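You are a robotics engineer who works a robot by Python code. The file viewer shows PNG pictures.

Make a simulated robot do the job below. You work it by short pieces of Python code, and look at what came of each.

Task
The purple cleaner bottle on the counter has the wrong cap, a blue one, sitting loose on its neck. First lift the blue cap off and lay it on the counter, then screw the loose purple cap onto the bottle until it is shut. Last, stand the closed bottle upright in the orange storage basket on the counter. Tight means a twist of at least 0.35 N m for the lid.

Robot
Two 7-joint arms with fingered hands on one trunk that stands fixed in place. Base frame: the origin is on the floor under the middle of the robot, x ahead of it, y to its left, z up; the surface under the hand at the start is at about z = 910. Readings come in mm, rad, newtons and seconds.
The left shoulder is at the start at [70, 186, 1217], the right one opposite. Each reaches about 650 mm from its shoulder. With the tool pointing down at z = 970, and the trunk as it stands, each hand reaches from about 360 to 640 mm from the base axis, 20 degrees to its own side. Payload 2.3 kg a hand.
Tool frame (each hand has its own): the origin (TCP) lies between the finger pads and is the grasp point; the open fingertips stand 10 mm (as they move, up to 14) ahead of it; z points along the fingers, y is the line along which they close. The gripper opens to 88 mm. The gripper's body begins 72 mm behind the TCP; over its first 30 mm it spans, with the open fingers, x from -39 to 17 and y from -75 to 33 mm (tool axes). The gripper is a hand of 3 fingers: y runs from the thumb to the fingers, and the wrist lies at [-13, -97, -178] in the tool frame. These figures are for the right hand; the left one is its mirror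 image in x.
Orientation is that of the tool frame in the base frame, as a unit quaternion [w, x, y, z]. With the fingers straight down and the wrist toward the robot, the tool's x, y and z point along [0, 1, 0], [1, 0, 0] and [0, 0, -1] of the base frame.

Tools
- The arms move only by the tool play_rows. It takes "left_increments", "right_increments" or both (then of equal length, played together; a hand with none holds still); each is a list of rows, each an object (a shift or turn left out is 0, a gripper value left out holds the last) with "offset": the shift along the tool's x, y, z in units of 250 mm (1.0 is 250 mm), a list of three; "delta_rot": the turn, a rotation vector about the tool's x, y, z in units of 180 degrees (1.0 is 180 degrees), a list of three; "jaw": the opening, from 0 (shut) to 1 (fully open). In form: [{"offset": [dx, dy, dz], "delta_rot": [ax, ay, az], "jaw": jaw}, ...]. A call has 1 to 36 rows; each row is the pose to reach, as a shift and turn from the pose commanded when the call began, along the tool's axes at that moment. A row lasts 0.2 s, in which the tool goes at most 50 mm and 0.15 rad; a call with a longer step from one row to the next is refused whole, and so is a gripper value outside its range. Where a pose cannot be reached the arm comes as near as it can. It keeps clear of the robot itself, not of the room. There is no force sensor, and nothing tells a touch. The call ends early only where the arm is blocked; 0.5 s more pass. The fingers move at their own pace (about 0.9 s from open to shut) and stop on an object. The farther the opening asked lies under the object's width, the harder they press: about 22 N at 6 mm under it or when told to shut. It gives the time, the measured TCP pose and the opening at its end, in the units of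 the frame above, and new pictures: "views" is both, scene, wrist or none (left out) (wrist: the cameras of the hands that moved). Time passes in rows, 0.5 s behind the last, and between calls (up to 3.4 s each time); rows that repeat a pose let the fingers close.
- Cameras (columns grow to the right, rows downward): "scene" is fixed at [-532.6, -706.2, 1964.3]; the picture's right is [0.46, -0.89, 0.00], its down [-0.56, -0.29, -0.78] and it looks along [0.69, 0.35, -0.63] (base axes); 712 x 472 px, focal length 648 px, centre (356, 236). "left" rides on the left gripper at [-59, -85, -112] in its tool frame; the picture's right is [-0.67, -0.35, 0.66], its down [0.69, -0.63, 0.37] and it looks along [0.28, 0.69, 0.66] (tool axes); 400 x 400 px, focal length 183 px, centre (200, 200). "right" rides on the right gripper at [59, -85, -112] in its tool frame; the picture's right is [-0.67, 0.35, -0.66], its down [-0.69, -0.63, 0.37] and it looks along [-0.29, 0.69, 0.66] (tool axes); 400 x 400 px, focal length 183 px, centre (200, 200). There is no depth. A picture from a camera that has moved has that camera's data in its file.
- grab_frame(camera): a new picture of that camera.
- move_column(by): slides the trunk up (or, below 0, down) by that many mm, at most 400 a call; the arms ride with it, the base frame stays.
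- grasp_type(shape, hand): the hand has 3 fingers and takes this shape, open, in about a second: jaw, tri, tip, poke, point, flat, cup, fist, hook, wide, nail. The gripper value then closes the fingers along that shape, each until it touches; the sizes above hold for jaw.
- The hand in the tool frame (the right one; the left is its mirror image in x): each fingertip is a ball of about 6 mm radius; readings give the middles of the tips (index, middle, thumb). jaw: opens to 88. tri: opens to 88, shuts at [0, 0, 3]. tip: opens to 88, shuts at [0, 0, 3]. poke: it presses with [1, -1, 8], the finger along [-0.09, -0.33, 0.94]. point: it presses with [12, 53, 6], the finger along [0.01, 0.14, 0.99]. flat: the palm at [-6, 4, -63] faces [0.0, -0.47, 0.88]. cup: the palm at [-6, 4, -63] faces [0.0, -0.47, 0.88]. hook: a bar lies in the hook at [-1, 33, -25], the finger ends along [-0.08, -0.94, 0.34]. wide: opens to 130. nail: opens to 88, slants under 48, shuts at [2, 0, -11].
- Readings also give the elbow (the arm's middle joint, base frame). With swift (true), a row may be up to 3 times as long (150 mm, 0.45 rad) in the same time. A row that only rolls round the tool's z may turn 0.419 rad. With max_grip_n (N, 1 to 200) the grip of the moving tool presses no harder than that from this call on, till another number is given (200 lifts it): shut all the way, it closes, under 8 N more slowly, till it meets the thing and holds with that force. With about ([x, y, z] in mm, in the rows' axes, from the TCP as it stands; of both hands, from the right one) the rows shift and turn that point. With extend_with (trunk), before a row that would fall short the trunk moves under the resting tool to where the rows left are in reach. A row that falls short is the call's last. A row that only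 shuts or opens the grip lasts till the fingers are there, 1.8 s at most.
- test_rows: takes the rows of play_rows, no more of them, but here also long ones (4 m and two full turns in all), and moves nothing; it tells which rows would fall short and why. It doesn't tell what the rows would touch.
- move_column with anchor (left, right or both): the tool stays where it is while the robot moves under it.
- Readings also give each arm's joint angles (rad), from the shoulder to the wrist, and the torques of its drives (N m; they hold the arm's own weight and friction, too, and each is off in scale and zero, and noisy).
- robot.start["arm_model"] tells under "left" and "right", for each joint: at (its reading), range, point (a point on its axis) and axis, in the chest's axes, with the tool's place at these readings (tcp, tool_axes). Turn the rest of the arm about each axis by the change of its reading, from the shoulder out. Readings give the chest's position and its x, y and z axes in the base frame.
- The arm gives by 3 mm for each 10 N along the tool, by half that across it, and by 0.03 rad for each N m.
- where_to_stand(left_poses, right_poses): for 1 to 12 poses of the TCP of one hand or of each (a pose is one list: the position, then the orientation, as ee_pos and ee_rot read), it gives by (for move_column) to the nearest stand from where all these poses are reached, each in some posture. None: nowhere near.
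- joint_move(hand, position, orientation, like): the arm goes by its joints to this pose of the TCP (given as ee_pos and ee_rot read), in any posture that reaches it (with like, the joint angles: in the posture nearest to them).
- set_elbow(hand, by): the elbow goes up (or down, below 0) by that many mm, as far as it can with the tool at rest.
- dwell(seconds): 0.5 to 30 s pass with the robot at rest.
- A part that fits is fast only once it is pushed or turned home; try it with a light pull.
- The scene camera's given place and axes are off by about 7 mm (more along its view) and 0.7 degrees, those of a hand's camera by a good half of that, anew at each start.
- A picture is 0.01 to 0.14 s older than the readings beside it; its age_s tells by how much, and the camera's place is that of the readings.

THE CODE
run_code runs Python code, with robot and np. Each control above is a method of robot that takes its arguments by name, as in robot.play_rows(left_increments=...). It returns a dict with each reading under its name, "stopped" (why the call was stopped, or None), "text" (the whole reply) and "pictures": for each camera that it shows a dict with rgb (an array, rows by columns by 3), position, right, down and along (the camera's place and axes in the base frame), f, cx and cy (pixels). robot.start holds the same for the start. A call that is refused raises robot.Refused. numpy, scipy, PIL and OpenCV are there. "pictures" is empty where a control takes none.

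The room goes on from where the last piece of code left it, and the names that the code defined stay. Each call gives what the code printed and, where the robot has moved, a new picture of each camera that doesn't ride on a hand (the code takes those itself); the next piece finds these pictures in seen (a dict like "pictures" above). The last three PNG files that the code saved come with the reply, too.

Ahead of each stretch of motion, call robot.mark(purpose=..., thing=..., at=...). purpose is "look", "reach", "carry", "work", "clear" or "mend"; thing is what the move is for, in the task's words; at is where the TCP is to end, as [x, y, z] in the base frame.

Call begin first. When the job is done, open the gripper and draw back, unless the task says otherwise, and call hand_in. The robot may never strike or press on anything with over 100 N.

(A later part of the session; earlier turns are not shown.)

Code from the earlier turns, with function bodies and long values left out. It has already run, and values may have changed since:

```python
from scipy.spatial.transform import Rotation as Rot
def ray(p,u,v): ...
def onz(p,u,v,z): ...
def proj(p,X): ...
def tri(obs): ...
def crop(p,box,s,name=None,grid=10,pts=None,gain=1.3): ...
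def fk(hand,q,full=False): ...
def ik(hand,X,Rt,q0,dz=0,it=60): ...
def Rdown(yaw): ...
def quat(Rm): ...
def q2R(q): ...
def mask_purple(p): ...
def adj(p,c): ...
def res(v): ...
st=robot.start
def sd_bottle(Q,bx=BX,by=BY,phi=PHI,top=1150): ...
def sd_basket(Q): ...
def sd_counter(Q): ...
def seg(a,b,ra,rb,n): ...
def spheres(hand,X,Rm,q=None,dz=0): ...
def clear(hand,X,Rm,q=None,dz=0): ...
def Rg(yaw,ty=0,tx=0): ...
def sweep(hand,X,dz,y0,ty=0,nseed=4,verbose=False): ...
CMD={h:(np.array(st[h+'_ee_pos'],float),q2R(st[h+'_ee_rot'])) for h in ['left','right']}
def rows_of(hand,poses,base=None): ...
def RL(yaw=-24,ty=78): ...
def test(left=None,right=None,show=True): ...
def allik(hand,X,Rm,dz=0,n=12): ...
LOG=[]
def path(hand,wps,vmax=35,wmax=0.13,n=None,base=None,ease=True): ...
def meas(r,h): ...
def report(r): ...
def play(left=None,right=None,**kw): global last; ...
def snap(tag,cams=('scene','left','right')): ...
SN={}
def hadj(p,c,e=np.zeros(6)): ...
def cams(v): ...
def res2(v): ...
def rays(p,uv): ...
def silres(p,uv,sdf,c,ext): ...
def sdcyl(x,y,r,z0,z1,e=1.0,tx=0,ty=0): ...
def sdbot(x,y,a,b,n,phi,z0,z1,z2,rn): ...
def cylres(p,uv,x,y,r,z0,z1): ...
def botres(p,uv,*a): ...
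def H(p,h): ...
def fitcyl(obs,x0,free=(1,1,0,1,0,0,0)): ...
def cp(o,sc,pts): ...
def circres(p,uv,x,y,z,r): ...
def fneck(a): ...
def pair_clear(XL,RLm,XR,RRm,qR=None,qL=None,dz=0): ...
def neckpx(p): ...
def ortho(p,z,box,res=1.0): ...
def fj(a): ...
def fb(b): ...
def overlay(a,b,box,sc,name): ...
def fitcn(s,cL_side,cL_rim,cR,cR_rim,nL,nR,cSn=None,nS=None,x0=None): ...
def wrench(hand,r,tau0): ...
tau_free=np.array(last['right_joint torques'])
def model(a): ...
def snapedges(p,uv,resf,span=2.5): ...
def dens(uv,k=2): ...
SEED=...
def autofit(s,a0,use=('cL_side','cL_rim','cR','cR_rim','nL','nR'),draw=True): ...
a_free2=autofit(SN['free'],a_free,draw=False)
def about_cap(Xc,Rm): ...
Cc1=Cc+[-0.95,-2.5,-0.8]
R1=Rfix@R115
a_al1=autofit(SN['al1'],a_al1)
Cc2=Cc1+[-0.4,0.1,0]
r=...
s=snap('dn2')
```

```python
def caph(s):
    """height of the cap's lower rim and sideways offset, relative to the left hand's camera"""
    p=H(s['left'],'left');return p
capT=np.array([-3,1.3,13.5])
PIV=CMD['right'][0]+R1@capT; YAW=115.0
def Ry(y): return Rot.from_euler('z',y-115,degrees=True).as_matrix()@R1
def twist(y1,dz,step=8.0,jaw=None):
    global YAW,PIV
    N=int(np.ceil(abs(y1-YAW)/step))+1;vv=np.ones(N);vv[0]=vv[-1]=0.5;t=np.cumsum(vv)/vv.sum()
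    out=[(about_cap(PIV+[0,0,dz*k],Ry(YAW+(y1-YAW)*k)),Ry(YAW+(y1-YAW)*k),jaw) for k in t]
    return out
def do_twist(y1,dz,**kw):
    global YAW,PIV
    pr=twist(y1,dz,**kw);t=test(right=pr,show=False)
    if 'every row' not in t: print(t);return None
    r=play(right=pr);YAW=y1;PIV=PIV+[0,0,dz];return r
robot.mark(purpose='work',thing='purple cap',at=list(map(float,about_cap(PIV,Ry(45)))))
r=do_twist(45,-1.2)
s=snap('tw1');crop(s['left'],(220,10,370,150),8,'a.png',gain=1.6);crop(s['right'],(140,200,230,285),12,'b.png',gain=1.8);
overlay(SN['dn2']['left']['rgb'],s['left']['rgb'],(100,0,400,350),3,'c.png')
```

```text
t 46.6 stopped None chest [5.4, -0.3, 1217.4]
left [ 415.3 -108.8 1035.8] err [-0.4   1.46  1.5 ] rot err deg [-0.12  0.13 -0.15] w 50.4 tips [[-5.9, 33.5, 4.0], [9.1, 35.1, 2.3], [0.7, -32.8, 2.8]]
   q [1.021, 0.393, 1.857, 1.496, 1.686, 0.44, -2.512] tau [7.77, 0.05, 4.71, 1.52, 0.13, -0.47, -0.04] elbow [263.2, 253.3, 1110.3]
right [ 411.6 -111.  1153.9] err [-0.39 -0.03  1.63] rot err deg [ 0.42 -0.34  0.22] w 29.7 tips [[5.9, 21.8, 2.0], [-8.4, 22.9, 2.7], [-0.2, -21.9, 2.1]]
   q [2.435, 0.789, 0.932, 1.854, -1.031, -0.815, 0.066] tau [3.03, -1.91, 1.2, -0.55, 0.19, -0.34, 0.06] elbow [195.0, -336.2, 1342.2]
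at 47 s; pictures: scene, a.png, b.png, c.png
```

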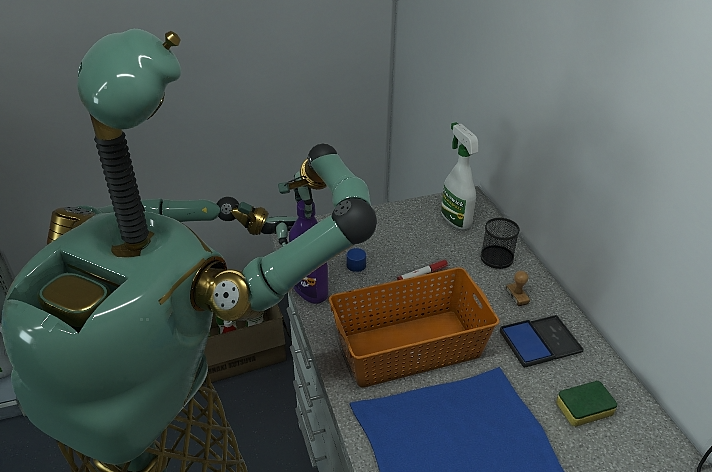

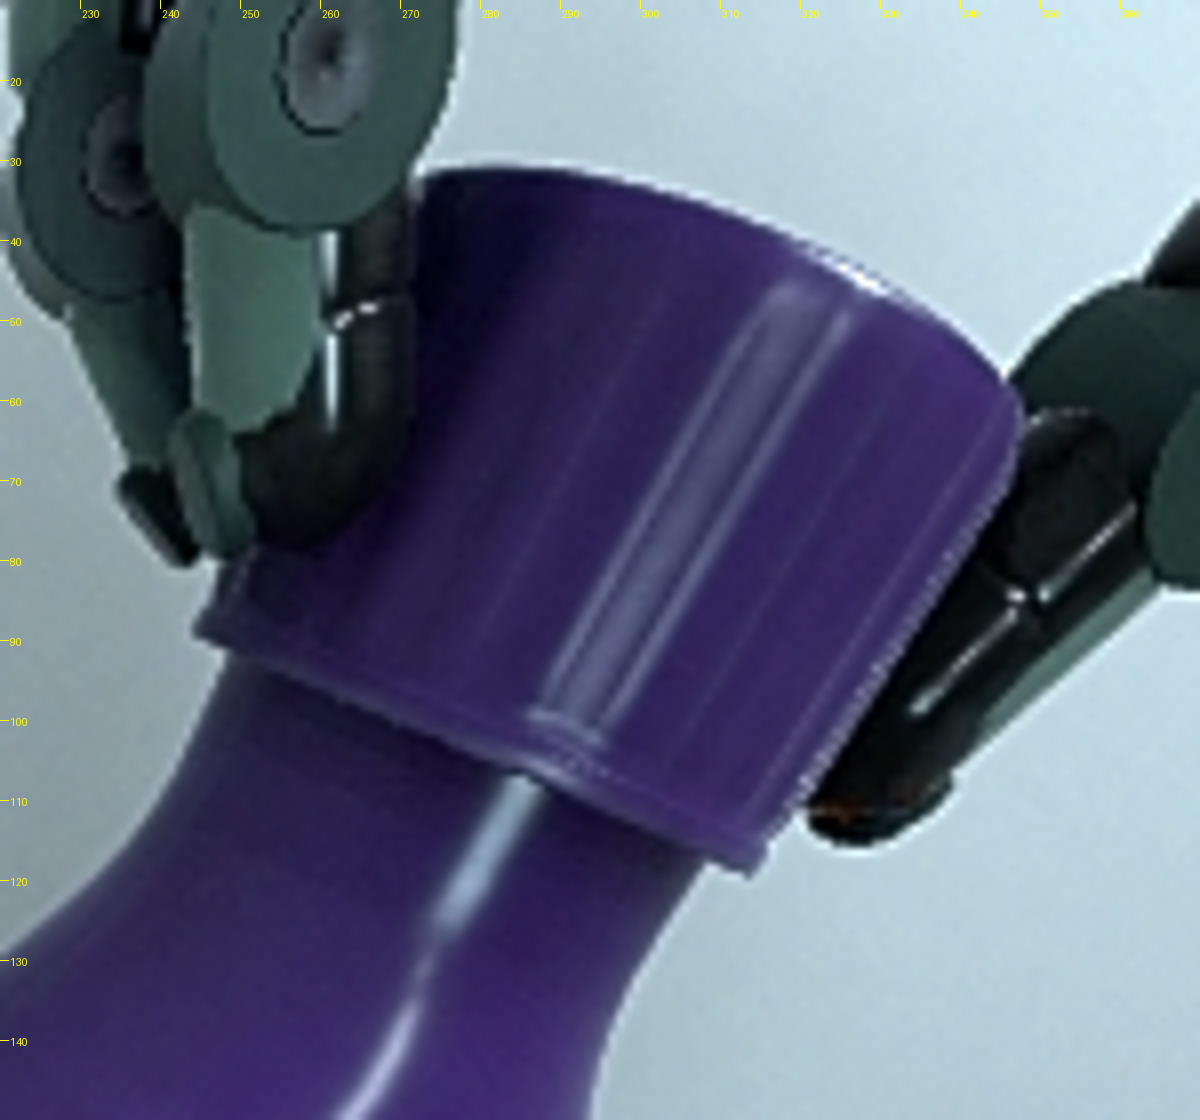

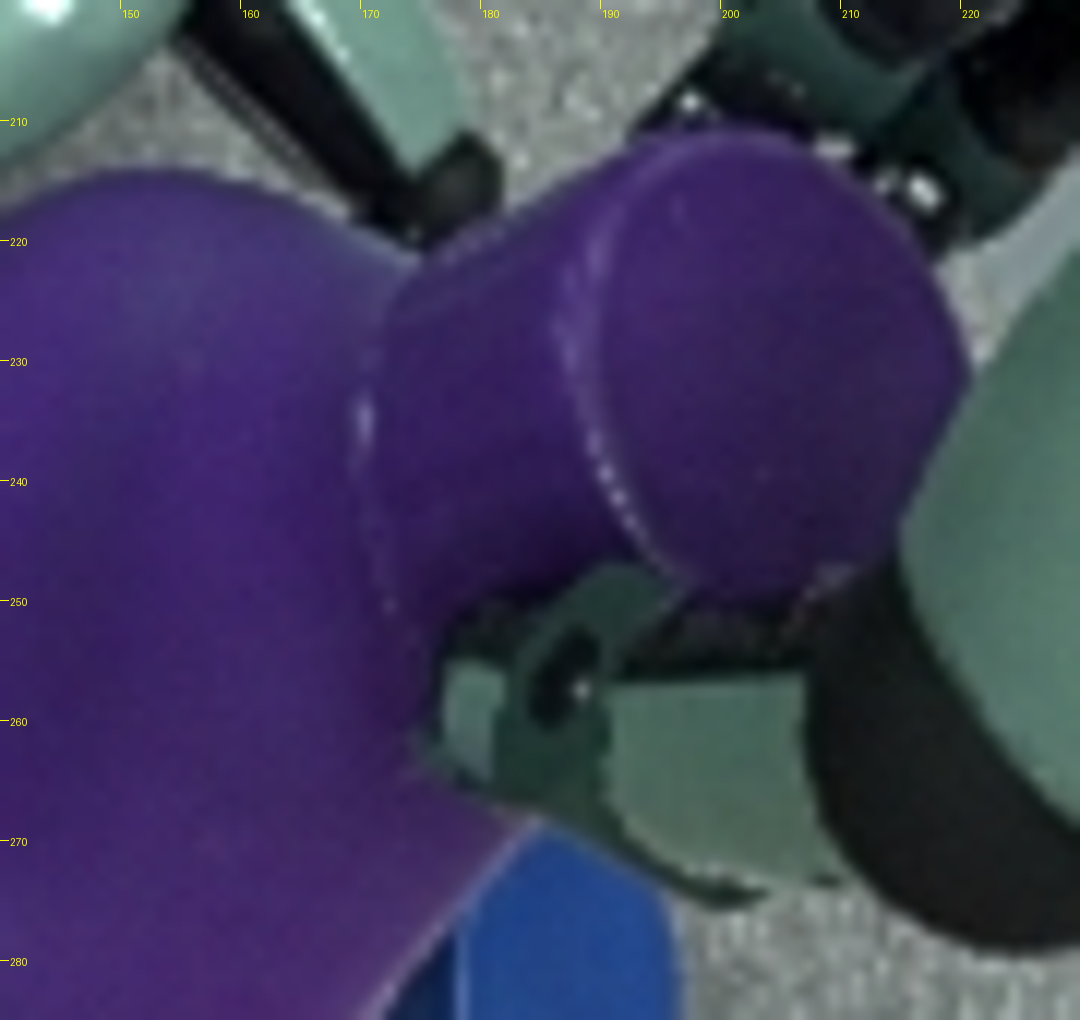

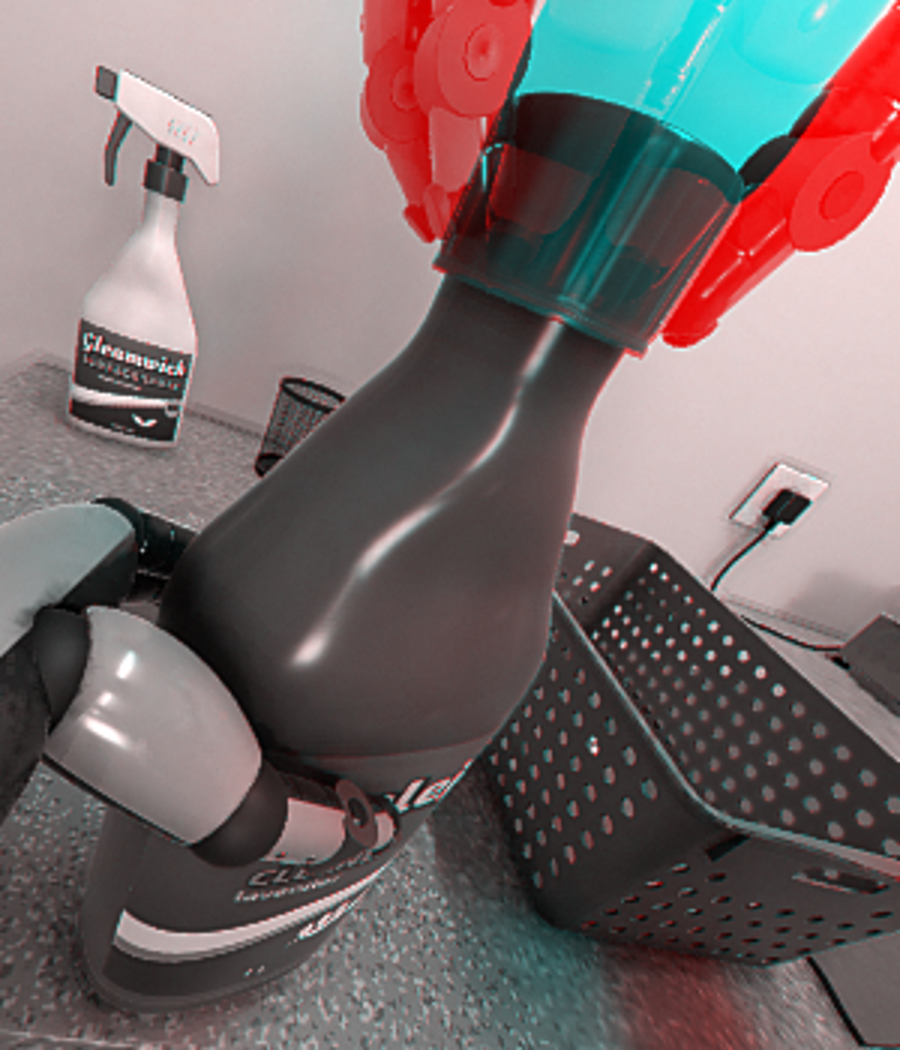

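```python
robot.mark(purpose='work',thing='purple cap',at=list(map(float,about_cap(PIV-[0,0,1.4],Ry(-85)))))
r=do_twist(-85,-1.4)
if r:
    print([l for l in r['text'].split('\n') if 'allow' in l])
    s=snap('tw2');crop(s['left'],(220,10,370,150),8,'a.png',gain=1.6);crop(s['right'],(140,200,230,285),12,'b.png',gain=1.8);
    overlay(SN['tw1']['left']['rgb'],s['left']['rgb'],(100,0,400,350),3,'c.png')
```

```text
t 50.5 stopped None chest [5.1, 1.1, 1217.5]
left [ 413.6 -108.  1035.4] err [-2.1   2.26  1.1 ] rot err deg [-0.17  0.03 -0.15] w 51.6 tips [[-5.9, 33.5, 4.0], [9.1, 35.1, 2.3], [0.7, -32.8, 2.8]]
   q [1.025, 0.396, 1.857, 1.499, 1.682, 0.438, -2.505] tau [7.94, -0.66, 4.72, 2.31, 0.23, -0.6, 0.03] elbow [262.2, 252.7, 1110.0]
right [ 415.7 -110.2 1151.6] err [-1.6   0.41  0.73] rot err deg [-0.08 -0.19  0.04] w 30.2 tips [[5.9, 21.8, 2.0], [-9.3, 21.4, 1.9], [0.9, -22.3, 3.5]]
   q [2.536, -0.208, 0.513, 1.332, -0.709, -1.52, 2.208] tau [4.08, 1.07, 0.46, -1.22, 0.27, 0.19, 0.04] elbow [214.1, -126.6, 1387.7]
["right joints allow a turn about the tool's z of: [0.524, -3.84]"]
at 51 s; pictures: scene, a.png, b.png, c.png
```

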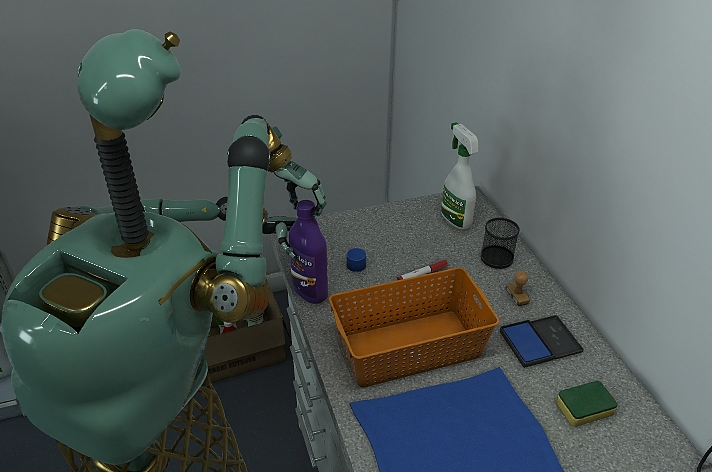

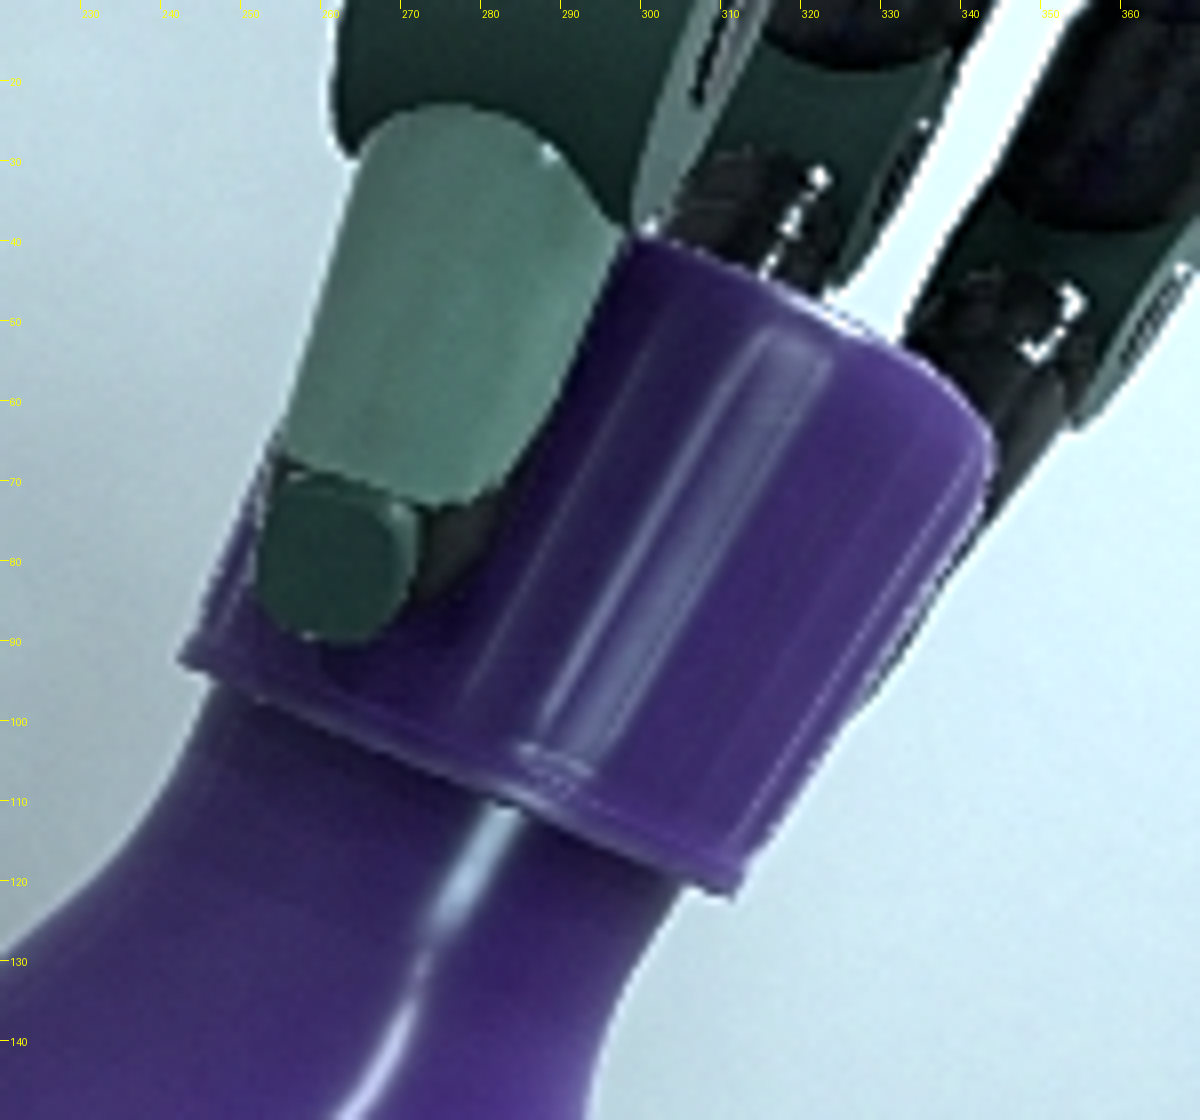

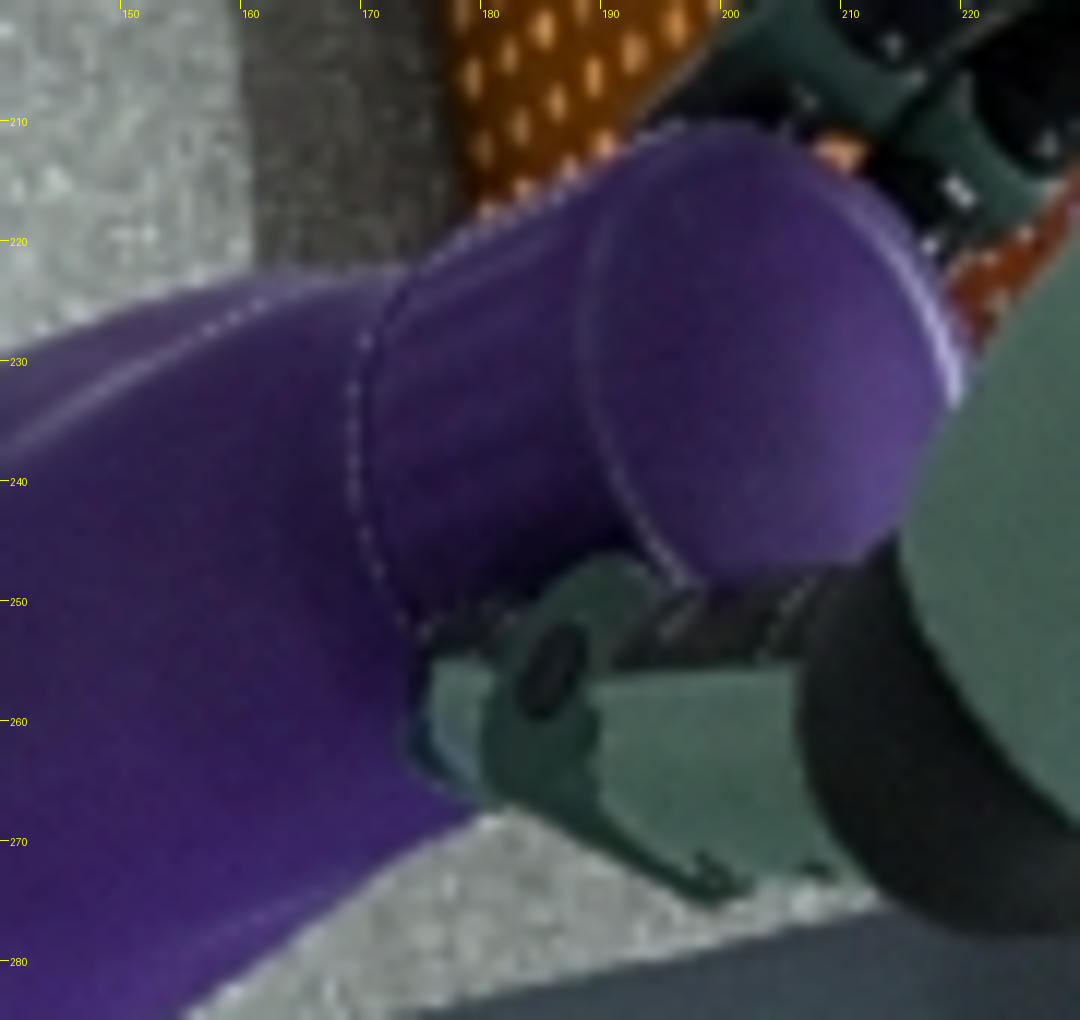

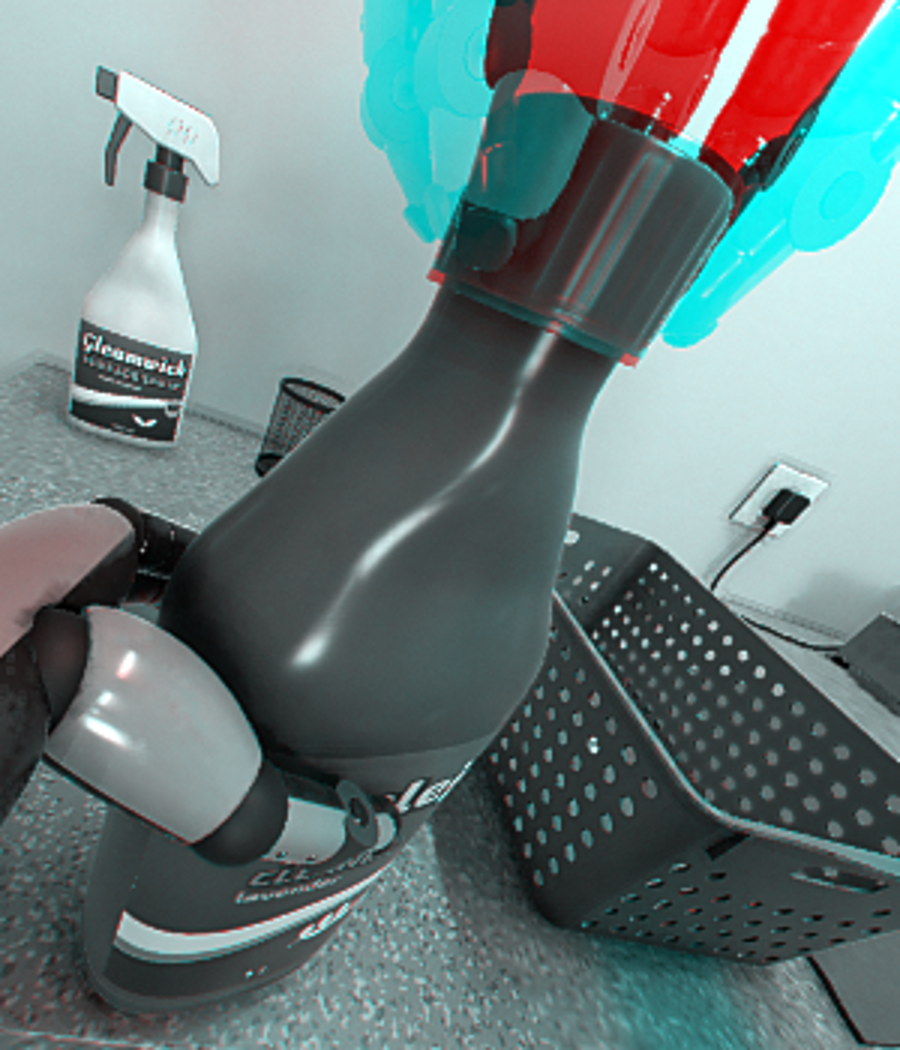

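```python
print(PIV,CMD['right'][0])
R1=Rg(115);capT=np.array([-2.7,0.8,13.5])
PIV=PIV+[-0.4,0.1,0.3]
Xn=about_cap(PIV,R1);Xc,Rc_=CMD['right']
pr=[(Xc,Rc_,0.5),(Xn,Rg(-83),0.72)]
vv=np.array([.5]+[1]*10+[.6,.3]);t=np.cumsum(vv)/vv.sum()
pr+=[(Xn,Rg(-83+198*k),0.72) for k in t]
pr[-1]=(Xn,Rg(115),0.6)
pr+=[(Xn,Rg(115),j) for j in (0.5,0.4,0.0)]
print(198/vv.sum());tt=test(right=pr)
if 'every row' in tt:
    robot.mark(purpose='work',thing='purple cap',at=list(map(float,Xn)))
    r=play(right=pr);YAW=115.0
    s=snap('re1');crop(s['left'],(220,10,370,150),8,'a.png',gain=1.6);crop(s['right'],(140,200,230,285),12,'b.png',gain=1.8);print(wrench('right',r,tau_free))
```

```text
[ 414.73 -112.03 1137.29] [ 417.3  -110.61 1150.87]
17.36842105263158
right hand would fall short: row 13, 14, 15, 16, 17, 18 (row 13: joint 6 at its end (1 is at the shoulder); short by 0.0 mm and 2.321 rad; another posture of the arm reaches the last pose; with extend_with the robot looks for a place from which the rows are in reach)
at 51 s; pictures: scene
```

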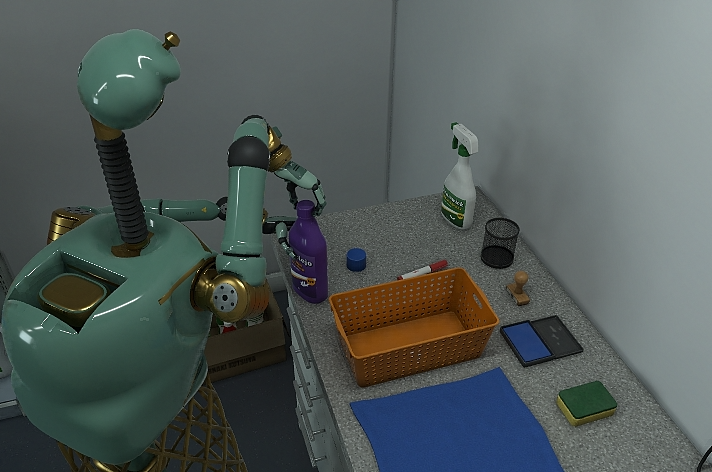

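```python
def rows_of(hand,poses,base=None):
    X0,R0=base or CMD[hand];out=[];prev=np.zeros(3)
    for p in poses:
        rv=Rot.from_matrix(R0.T@p[1]).as_rotvec();a_=np.linalg.norm(rv)
        if a_>1e-6:
            alt=rv*(1-2*np.pi/a_)
            if np.linalg.norm(alt-prev)<np.linalg.norm(rv-prev): rv=alt
        prev=rv
        d={'offset':[float(a) for a in R0.T@(np.array(p[0],float)-X0)/250],'delta_rot':[float(a) for a in rv/np.pi]}
        if len(p)>2 and p[2] is not None: d['jaw']=float(p[2])
        out.append(d)
    return out
tt=test(right=pr)
if 'every row' in tt:
    robot.mark(purpose='work',thing='purple cap',at=list(map(float,Xn)))
    r=play(right=pr);YAW=115.0
    s=snap('re1');crop(s['left'],(220,10,370,150),8,'a.png',gain=1.6);crop(s['right'],(140,200,230,285),12,'b.png',gain=1.8);print(wrench('right',r,tau_free))
```

```text
every row is in reach
t 56.2 stopped None chest [7.1, -2.0, 1215.9]
left [ 414.9 -109.5 1036.2] err [-0.8   0.76  1.9 ] rot err deg [-0.15  0.   -0.06] w 52.4 tips [[-5.9, 33.5, 4.0], [9.1, 35.1, 2.3], [0.7, -32.8, 2.8]]
   q [1.028, 0.403, 1.854, 1.511, 1.674, 0.435, -2.491] tau [7.93, -1.63, 3.91, 2.17, 0.27, -0.22, -0.01] elbow [265.1, 254.2, 1108.8]
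right [ 411.1 -114.2 1150.2] err [-1.12 -0.41 -0.89] rot err deg [ 0.22  0.05 -0.04] w 30.7 tips [[7.2, 21.9, 2.8], [-8.5, 24.5, 2.6], [1.2, -21.2, 2.6]]
   q [1.995, 0.513, 1.281, 1.052, -0.571, -1.62, -1.443] tau [6.47, -1.15, 2.49, -0.82, 0.63, 0.4, -0.06] elbow [262.5, -277.6, 1297.6]
[-2.57 -1.8  -0.37 -0.03 -0.31 -0.25]
at 56 s; pictures: scene, a.png, b.png
```

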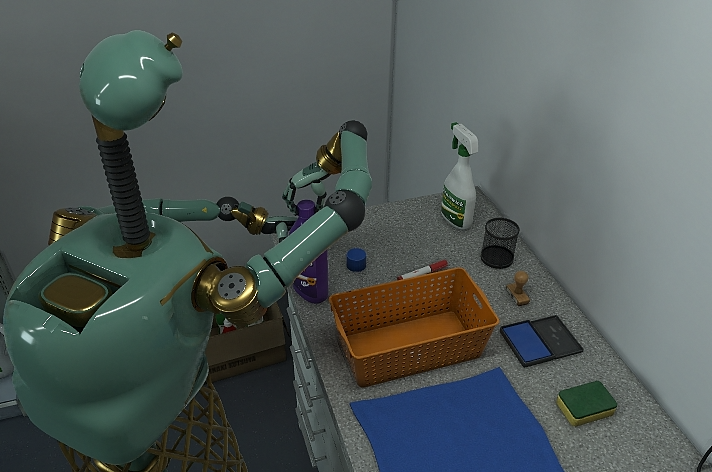

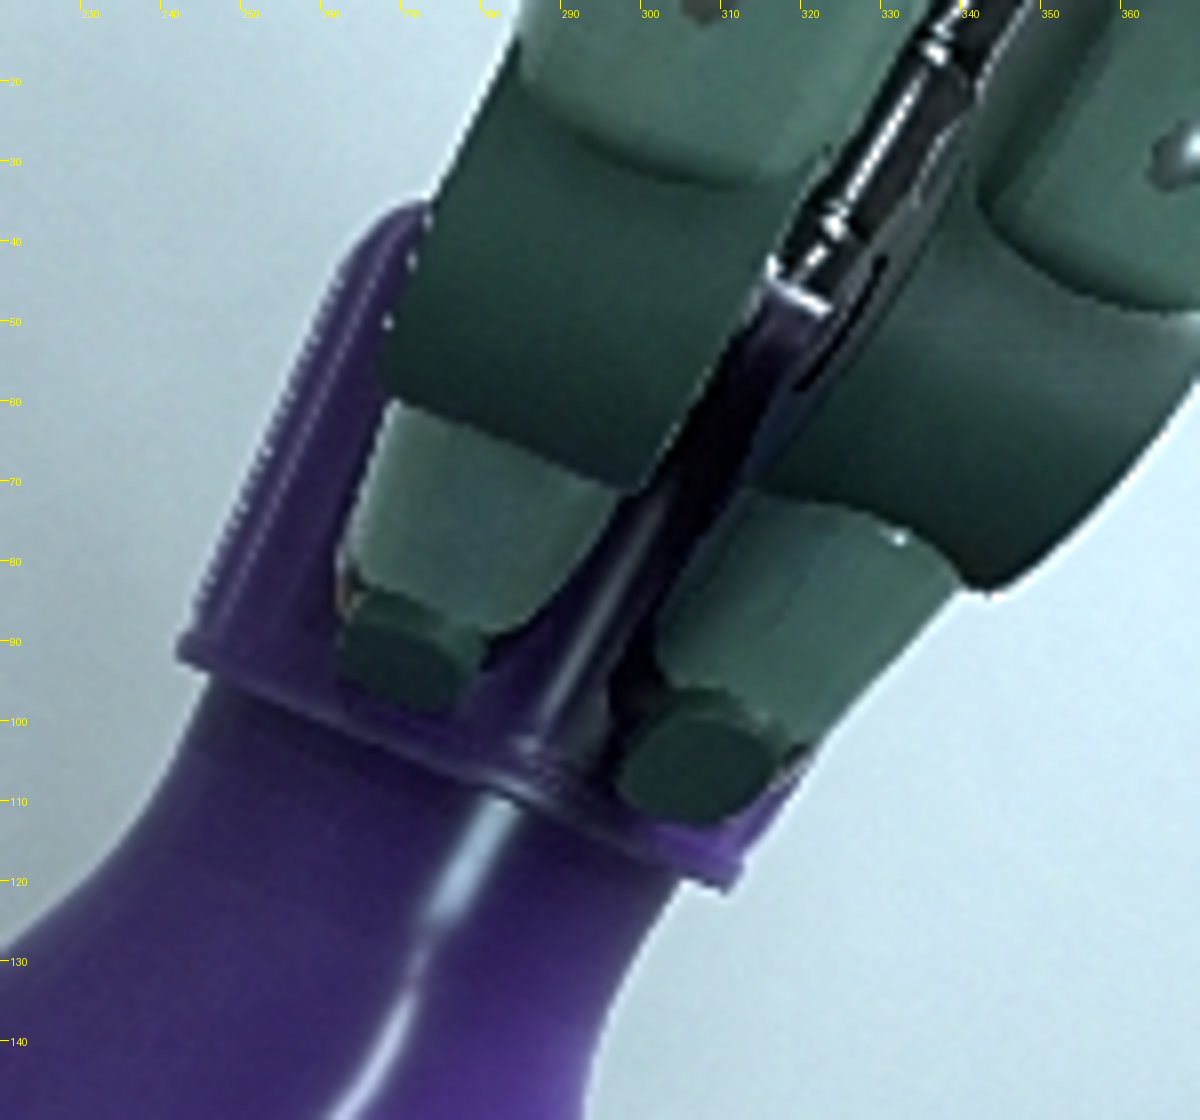

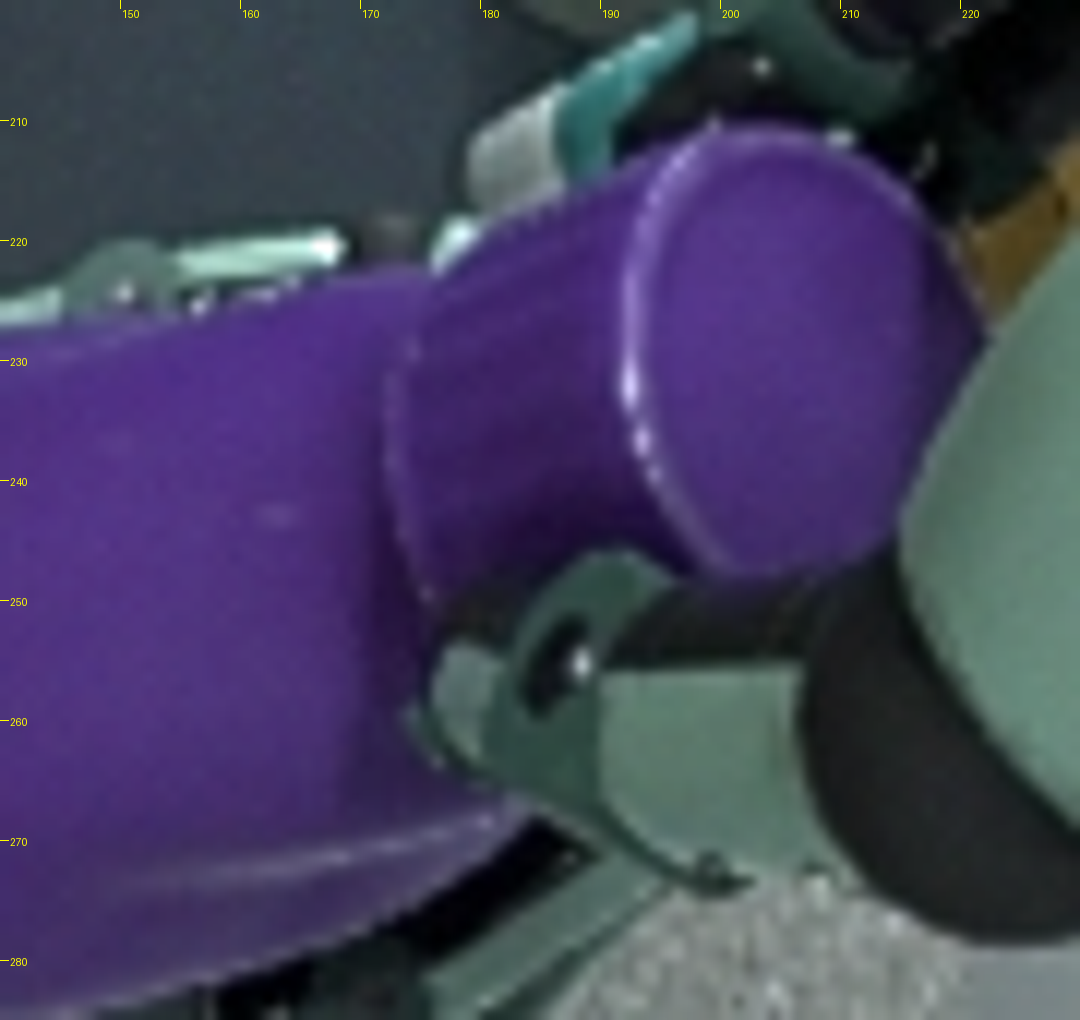

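```python
capT=np.array([-4.2,1.8,11.5]);PIV=CMD['right'][0]+R1@capT+[-0.4,-0.3,0]
robot.mark(purpose='work',thing='purple cap',at=list(map(float,about_cap(PIV-[0,0,1.5],Ry(0)))))
for y1 in (45,10,-25,-60):
    r=do_twist(y1,-(YAW-y1)/360*4.5)
    if r is None: break
    s=snap('tw_%d'%y1,('left','right','scene'))
    if abs(r['right_joint torques'][6]-0.05)>0.14: break
crop(s['left'],(220,10,370,150),8,'a.png',gain=1.6);crop(s['right'],(140,200,230,285),12,'b.png',gain=1.8)
overlay(SN['re1']['left']['rgb'],s['left']['rgb'],(100,0,400,350),3,'c.png');print(YAW)
```

```text
t 58.6 stopped None chest [6.1, -0.6, 1218.5]
left [ 414.4 -109.5 1036.4] err [-1.3   0.76  2.1 ] rot err deg [-0.1   0.23 -0.59] w 53.1 tips [[-5.0, 34.5, 4.2], [8.9, 35.8, 4.3], [-0.2, -31.7, 2.4]]
   q [1.025, 0.393, 1.862, 1.496, 1.695, 0.449, -2.519] tau [7.27, -1.18, 3.52, 2.67, 0.26, -0.1, 0.0] elbow [259.3, 251.4, 1107.3]
right [ 409.5 -108.  1149.6] err [-1.12  0.99 -0.62] rot err deg [ 0.17 -0.19  0.59] w 29.1 tips [[6.2, 20.3, 2.7], [-8.5, 24.5, 2.6], [-3.8, -21.3, 1.2]]
   q [2.461, 0.778, 0.902, 1.887, -1.052, -0.787, 0.089] tau [5.1, -0.49, 1.99, -2.31, -0.3, 0.55, 0.22] elbow [192.2, -332.1, 1344.3]
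45
at 59 s; pictures: scene, a.png, b.png, c.png
```

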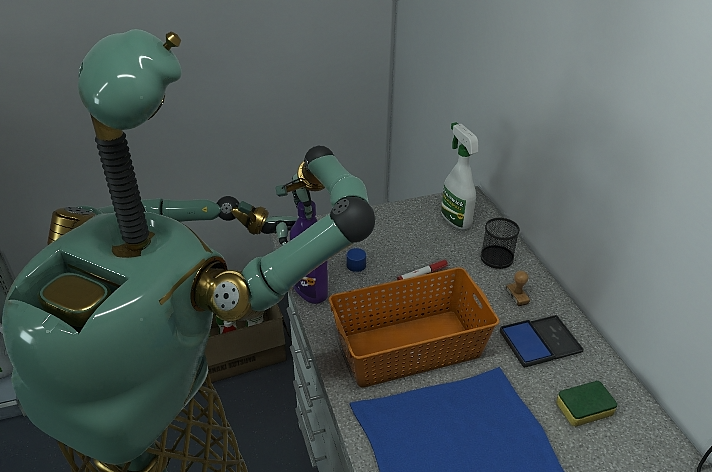

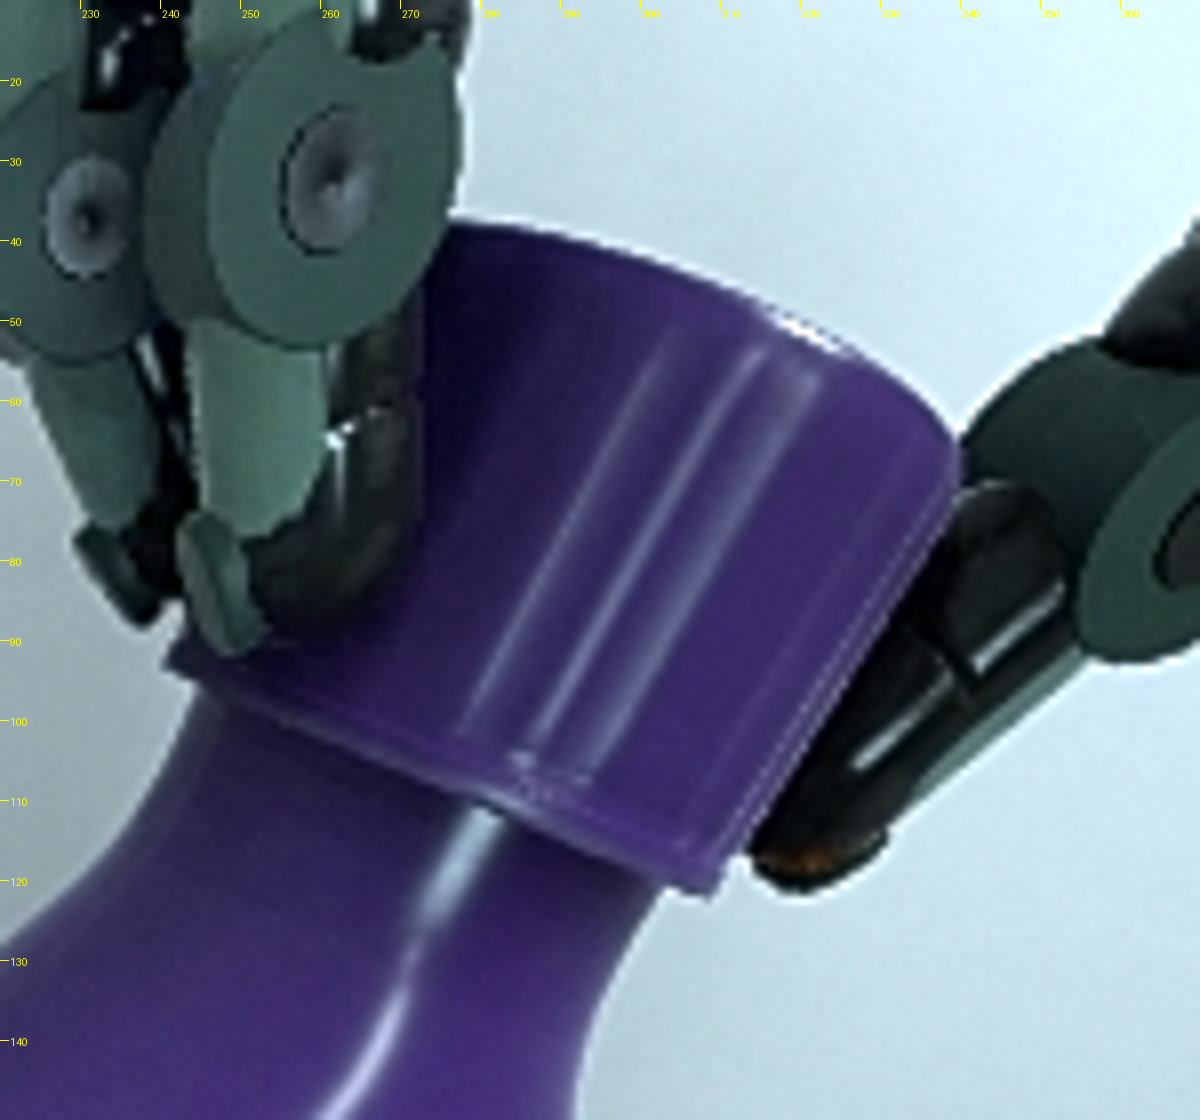

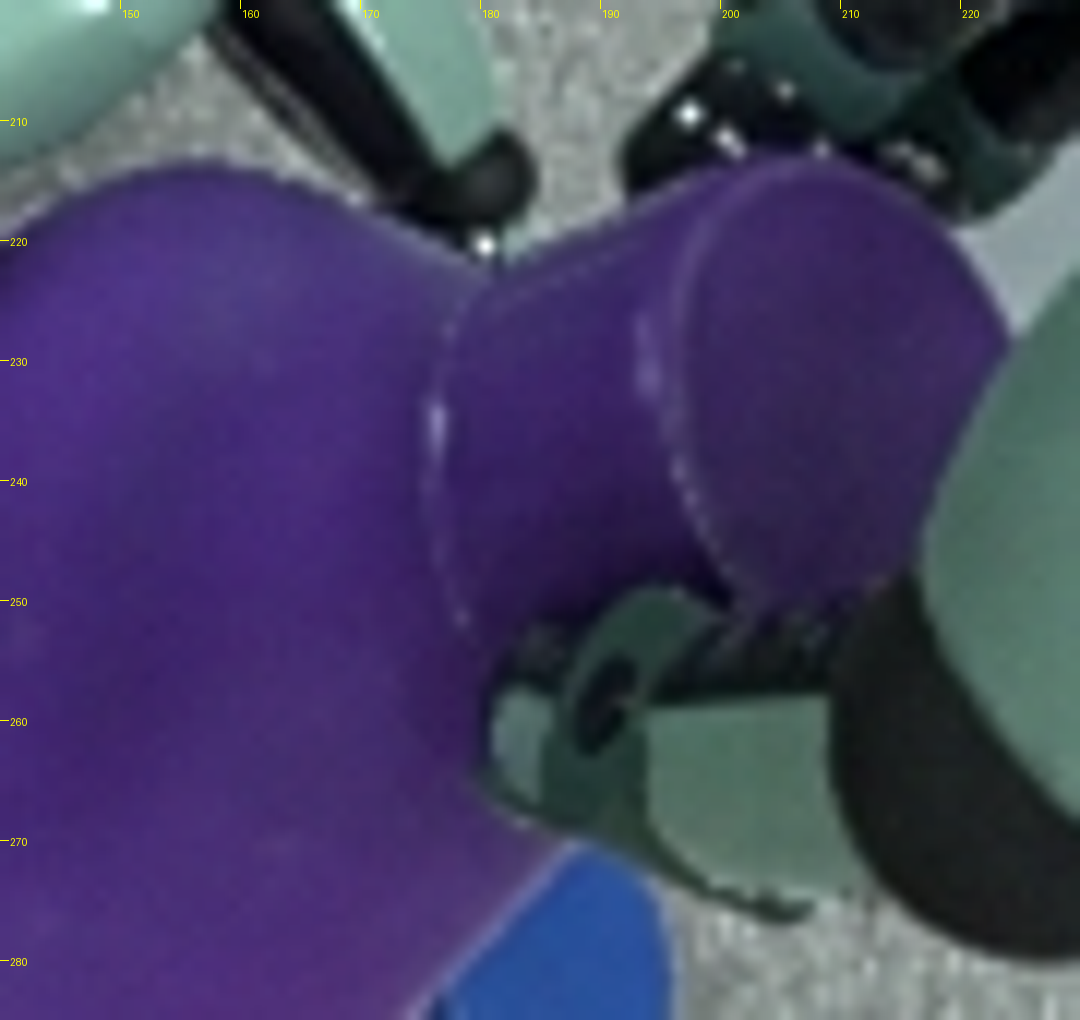

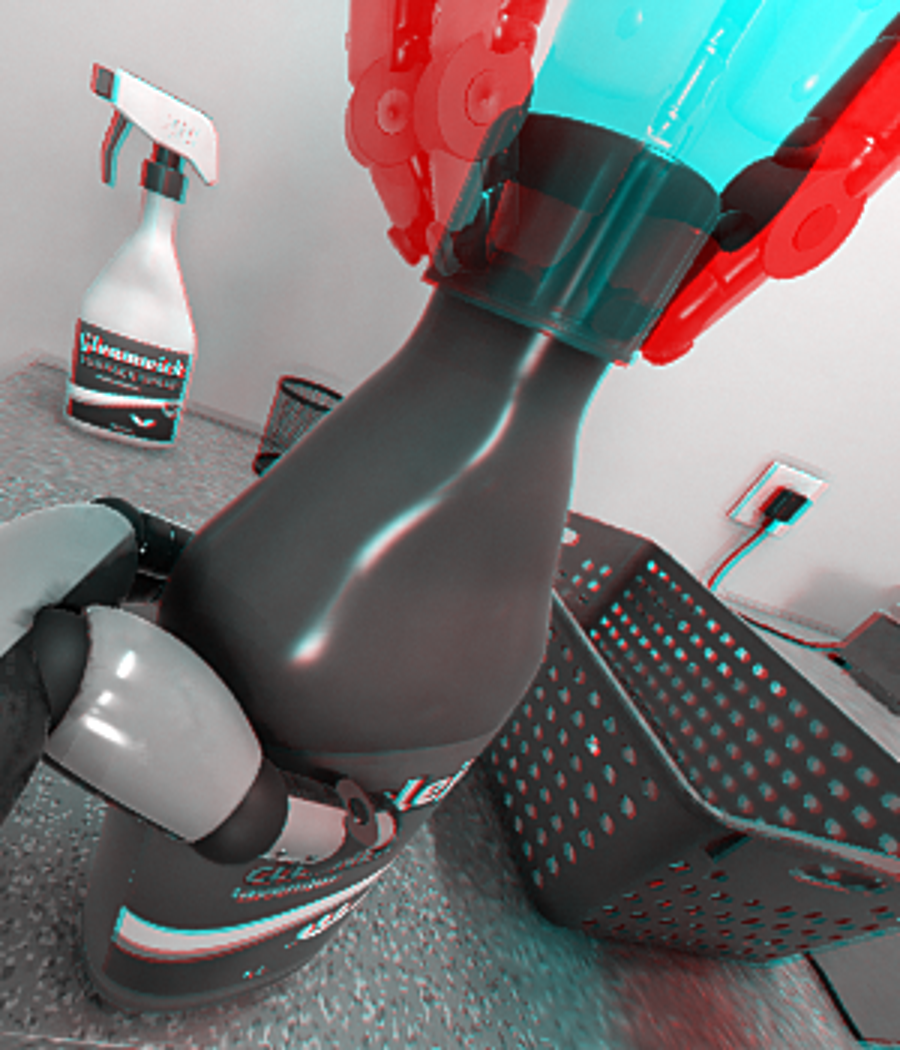

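```python
r_tw1=[l for l in LOG if abs(l['time_s']-46.6)<0.06][0];r_re1=[l for l in LOG if abs(l['time_s']-56.2)<0.06][0]
tauL0=np.mean([l['left_joint torques'] for l in LOG if 39<l['time_s']<57],0);print(tauL0,np.std([l['left_joint torques'] for l in LOG if 39<l['time_s']<57],0))
# gravity model of the right arm from the unloaded readings
def greg(q):
    x,r_,pp,aa=fk('right',q,True);g=np.array([0,0,1.]);cols=[]
    for c,n in [((pp[1]+pp[3])/2,3),(pp[3],3),((pp[3]+pp[5])/2,4),(pp[5],5),(pp[6],7),(x,7)]:
        cols.append([np.cross(aa[i],c-pp[i])@g/1000 if i<n else 0 for i in range(7)])
    cols.append([np.cross(aa[i],r_[:,0])@g*0.1 for i in range(7)])
    return np.c_[np.array(cols).T,np.eye(7)]
free=[st]+[l for l in LOG if l['time_s']<33 or 39.5<l['time_s']<42]
sg=np.array([.45,.45,.25,.25,.06,.06,.03])
A=np.vstack([greg(l['right_joint angles'])/sg[:,None] for l in free]);b=np.concatenate([np.array(l['right_joint torques'])/sg for l in free])
th=np.linalg.lstsq(np.vstack([A,np.diag([.05]*7+list(1/sg/1.5))]),np.r_[b,np.zeros(14)],rcond=None)[0]
print('resid',((A@th-b).reshape(-1,7)*sg).std(0))
def twistM(r):
    w=wrench('right',r,greg(r['right_joint angles'])@th);X,Rm=meas(r,'right')
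    c=Rm@np.array([-5,1.3,3])/1000;M=w[3:]-np.cross(c,w[:3])
    return w[:3],M
for l in LOG[-8:]: print(l['time_s'],*twistM(l))
r=do_twist(31,-0.1,step=5)
print(*twistM(r),'left',wrench('left',r,tauL0))
s=snap('t31');crop(s['left'],(220,10,370,150),8,'a.png',gain=1.6);crop(s['right'],(140,200,230,285),12,'b.png',gain=1.8)
overlay(SN['re1']['left']['rgb'],s['left']['rgb'],(100,0,400,350),3,'c.png')
```

```text
[ 7.96 -0.51  4.36  1.56  0.12 -0.47 -0.02] [0.35 0.45 0.3  0.4  0.08 0.11 0.03]
resid [0.32 0.29 0.14 0.16 0.03 0.04 0.02]
41.8 [0.74 0.43 0.79] [-0.14  0.1   0.06]
42.8 [-1.69  0.62 -0.75] [ 0.12 -0.37 -0.29]
43.4 [0.59 1.61 0.75] [-0.02 -0.06 -0.03]
44.1 [-1.42  1.58  3.32] [ 0.11 -0.41 -0.31]
46.6 [-0.37 -0.21  4.09] [ 0.17 -0.45 -0.14]
50.5 [ 0.11 -1.99  4.6 ] [ 0.12 -0.02  0.04]
56.2 [-2.37 -2.26  0.34] [-0.01 -0.27 -0.23]
58.6 [-2.07  1.85  0.16] [-0.22  0.03  0.19]
t 59.9 stopped None chest [6.1, -0.6, 1218.6]
left [ 413.6 -110.6 1037.5] err [-2.1  -0.34  3.2 ] rot err deg [-0.09  0.17 -0.85] w 53.5 tips [[-5.0, 34.5, 4.2], [10.4, 36.9, 3.0], [1.1, -32.4, 3.0]]
   q [1.023, 0.391, 1.866, 1.494, 1.702, 0.456, -2.529] tau [6.62, -0.17, 3.99, 2.17, 0.26, -0.32, 0.03] elbow [259.6, 252.3, 1109.5]
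right [ 410.  -107.1 1148.5] err [-1.16  0.91 -1.62] rot err deg [0.31 0.09 0.85] w 28.1 tips [[6.2, 20.3, 2.7], [-8.5, 24.5, 2.6], [-3.4, -22.3, 2.0]]
   q [2.601, 0.681, 0.764, 1.976, -1.183, -0.702, 0.492] tau [4.89, -1.09, 1.07, -2.14, -0.24, 0.05, 0.45] elbow [179.3, -316.4, 1370.1]
[-0.87  0.72  1.12] [0.11 0.16 0.66] left [ 5.15 -2.93  0.72  0.38  0.21 -0.69]
at 60 s; pictures: scene, a.png, b.png, c.png
```

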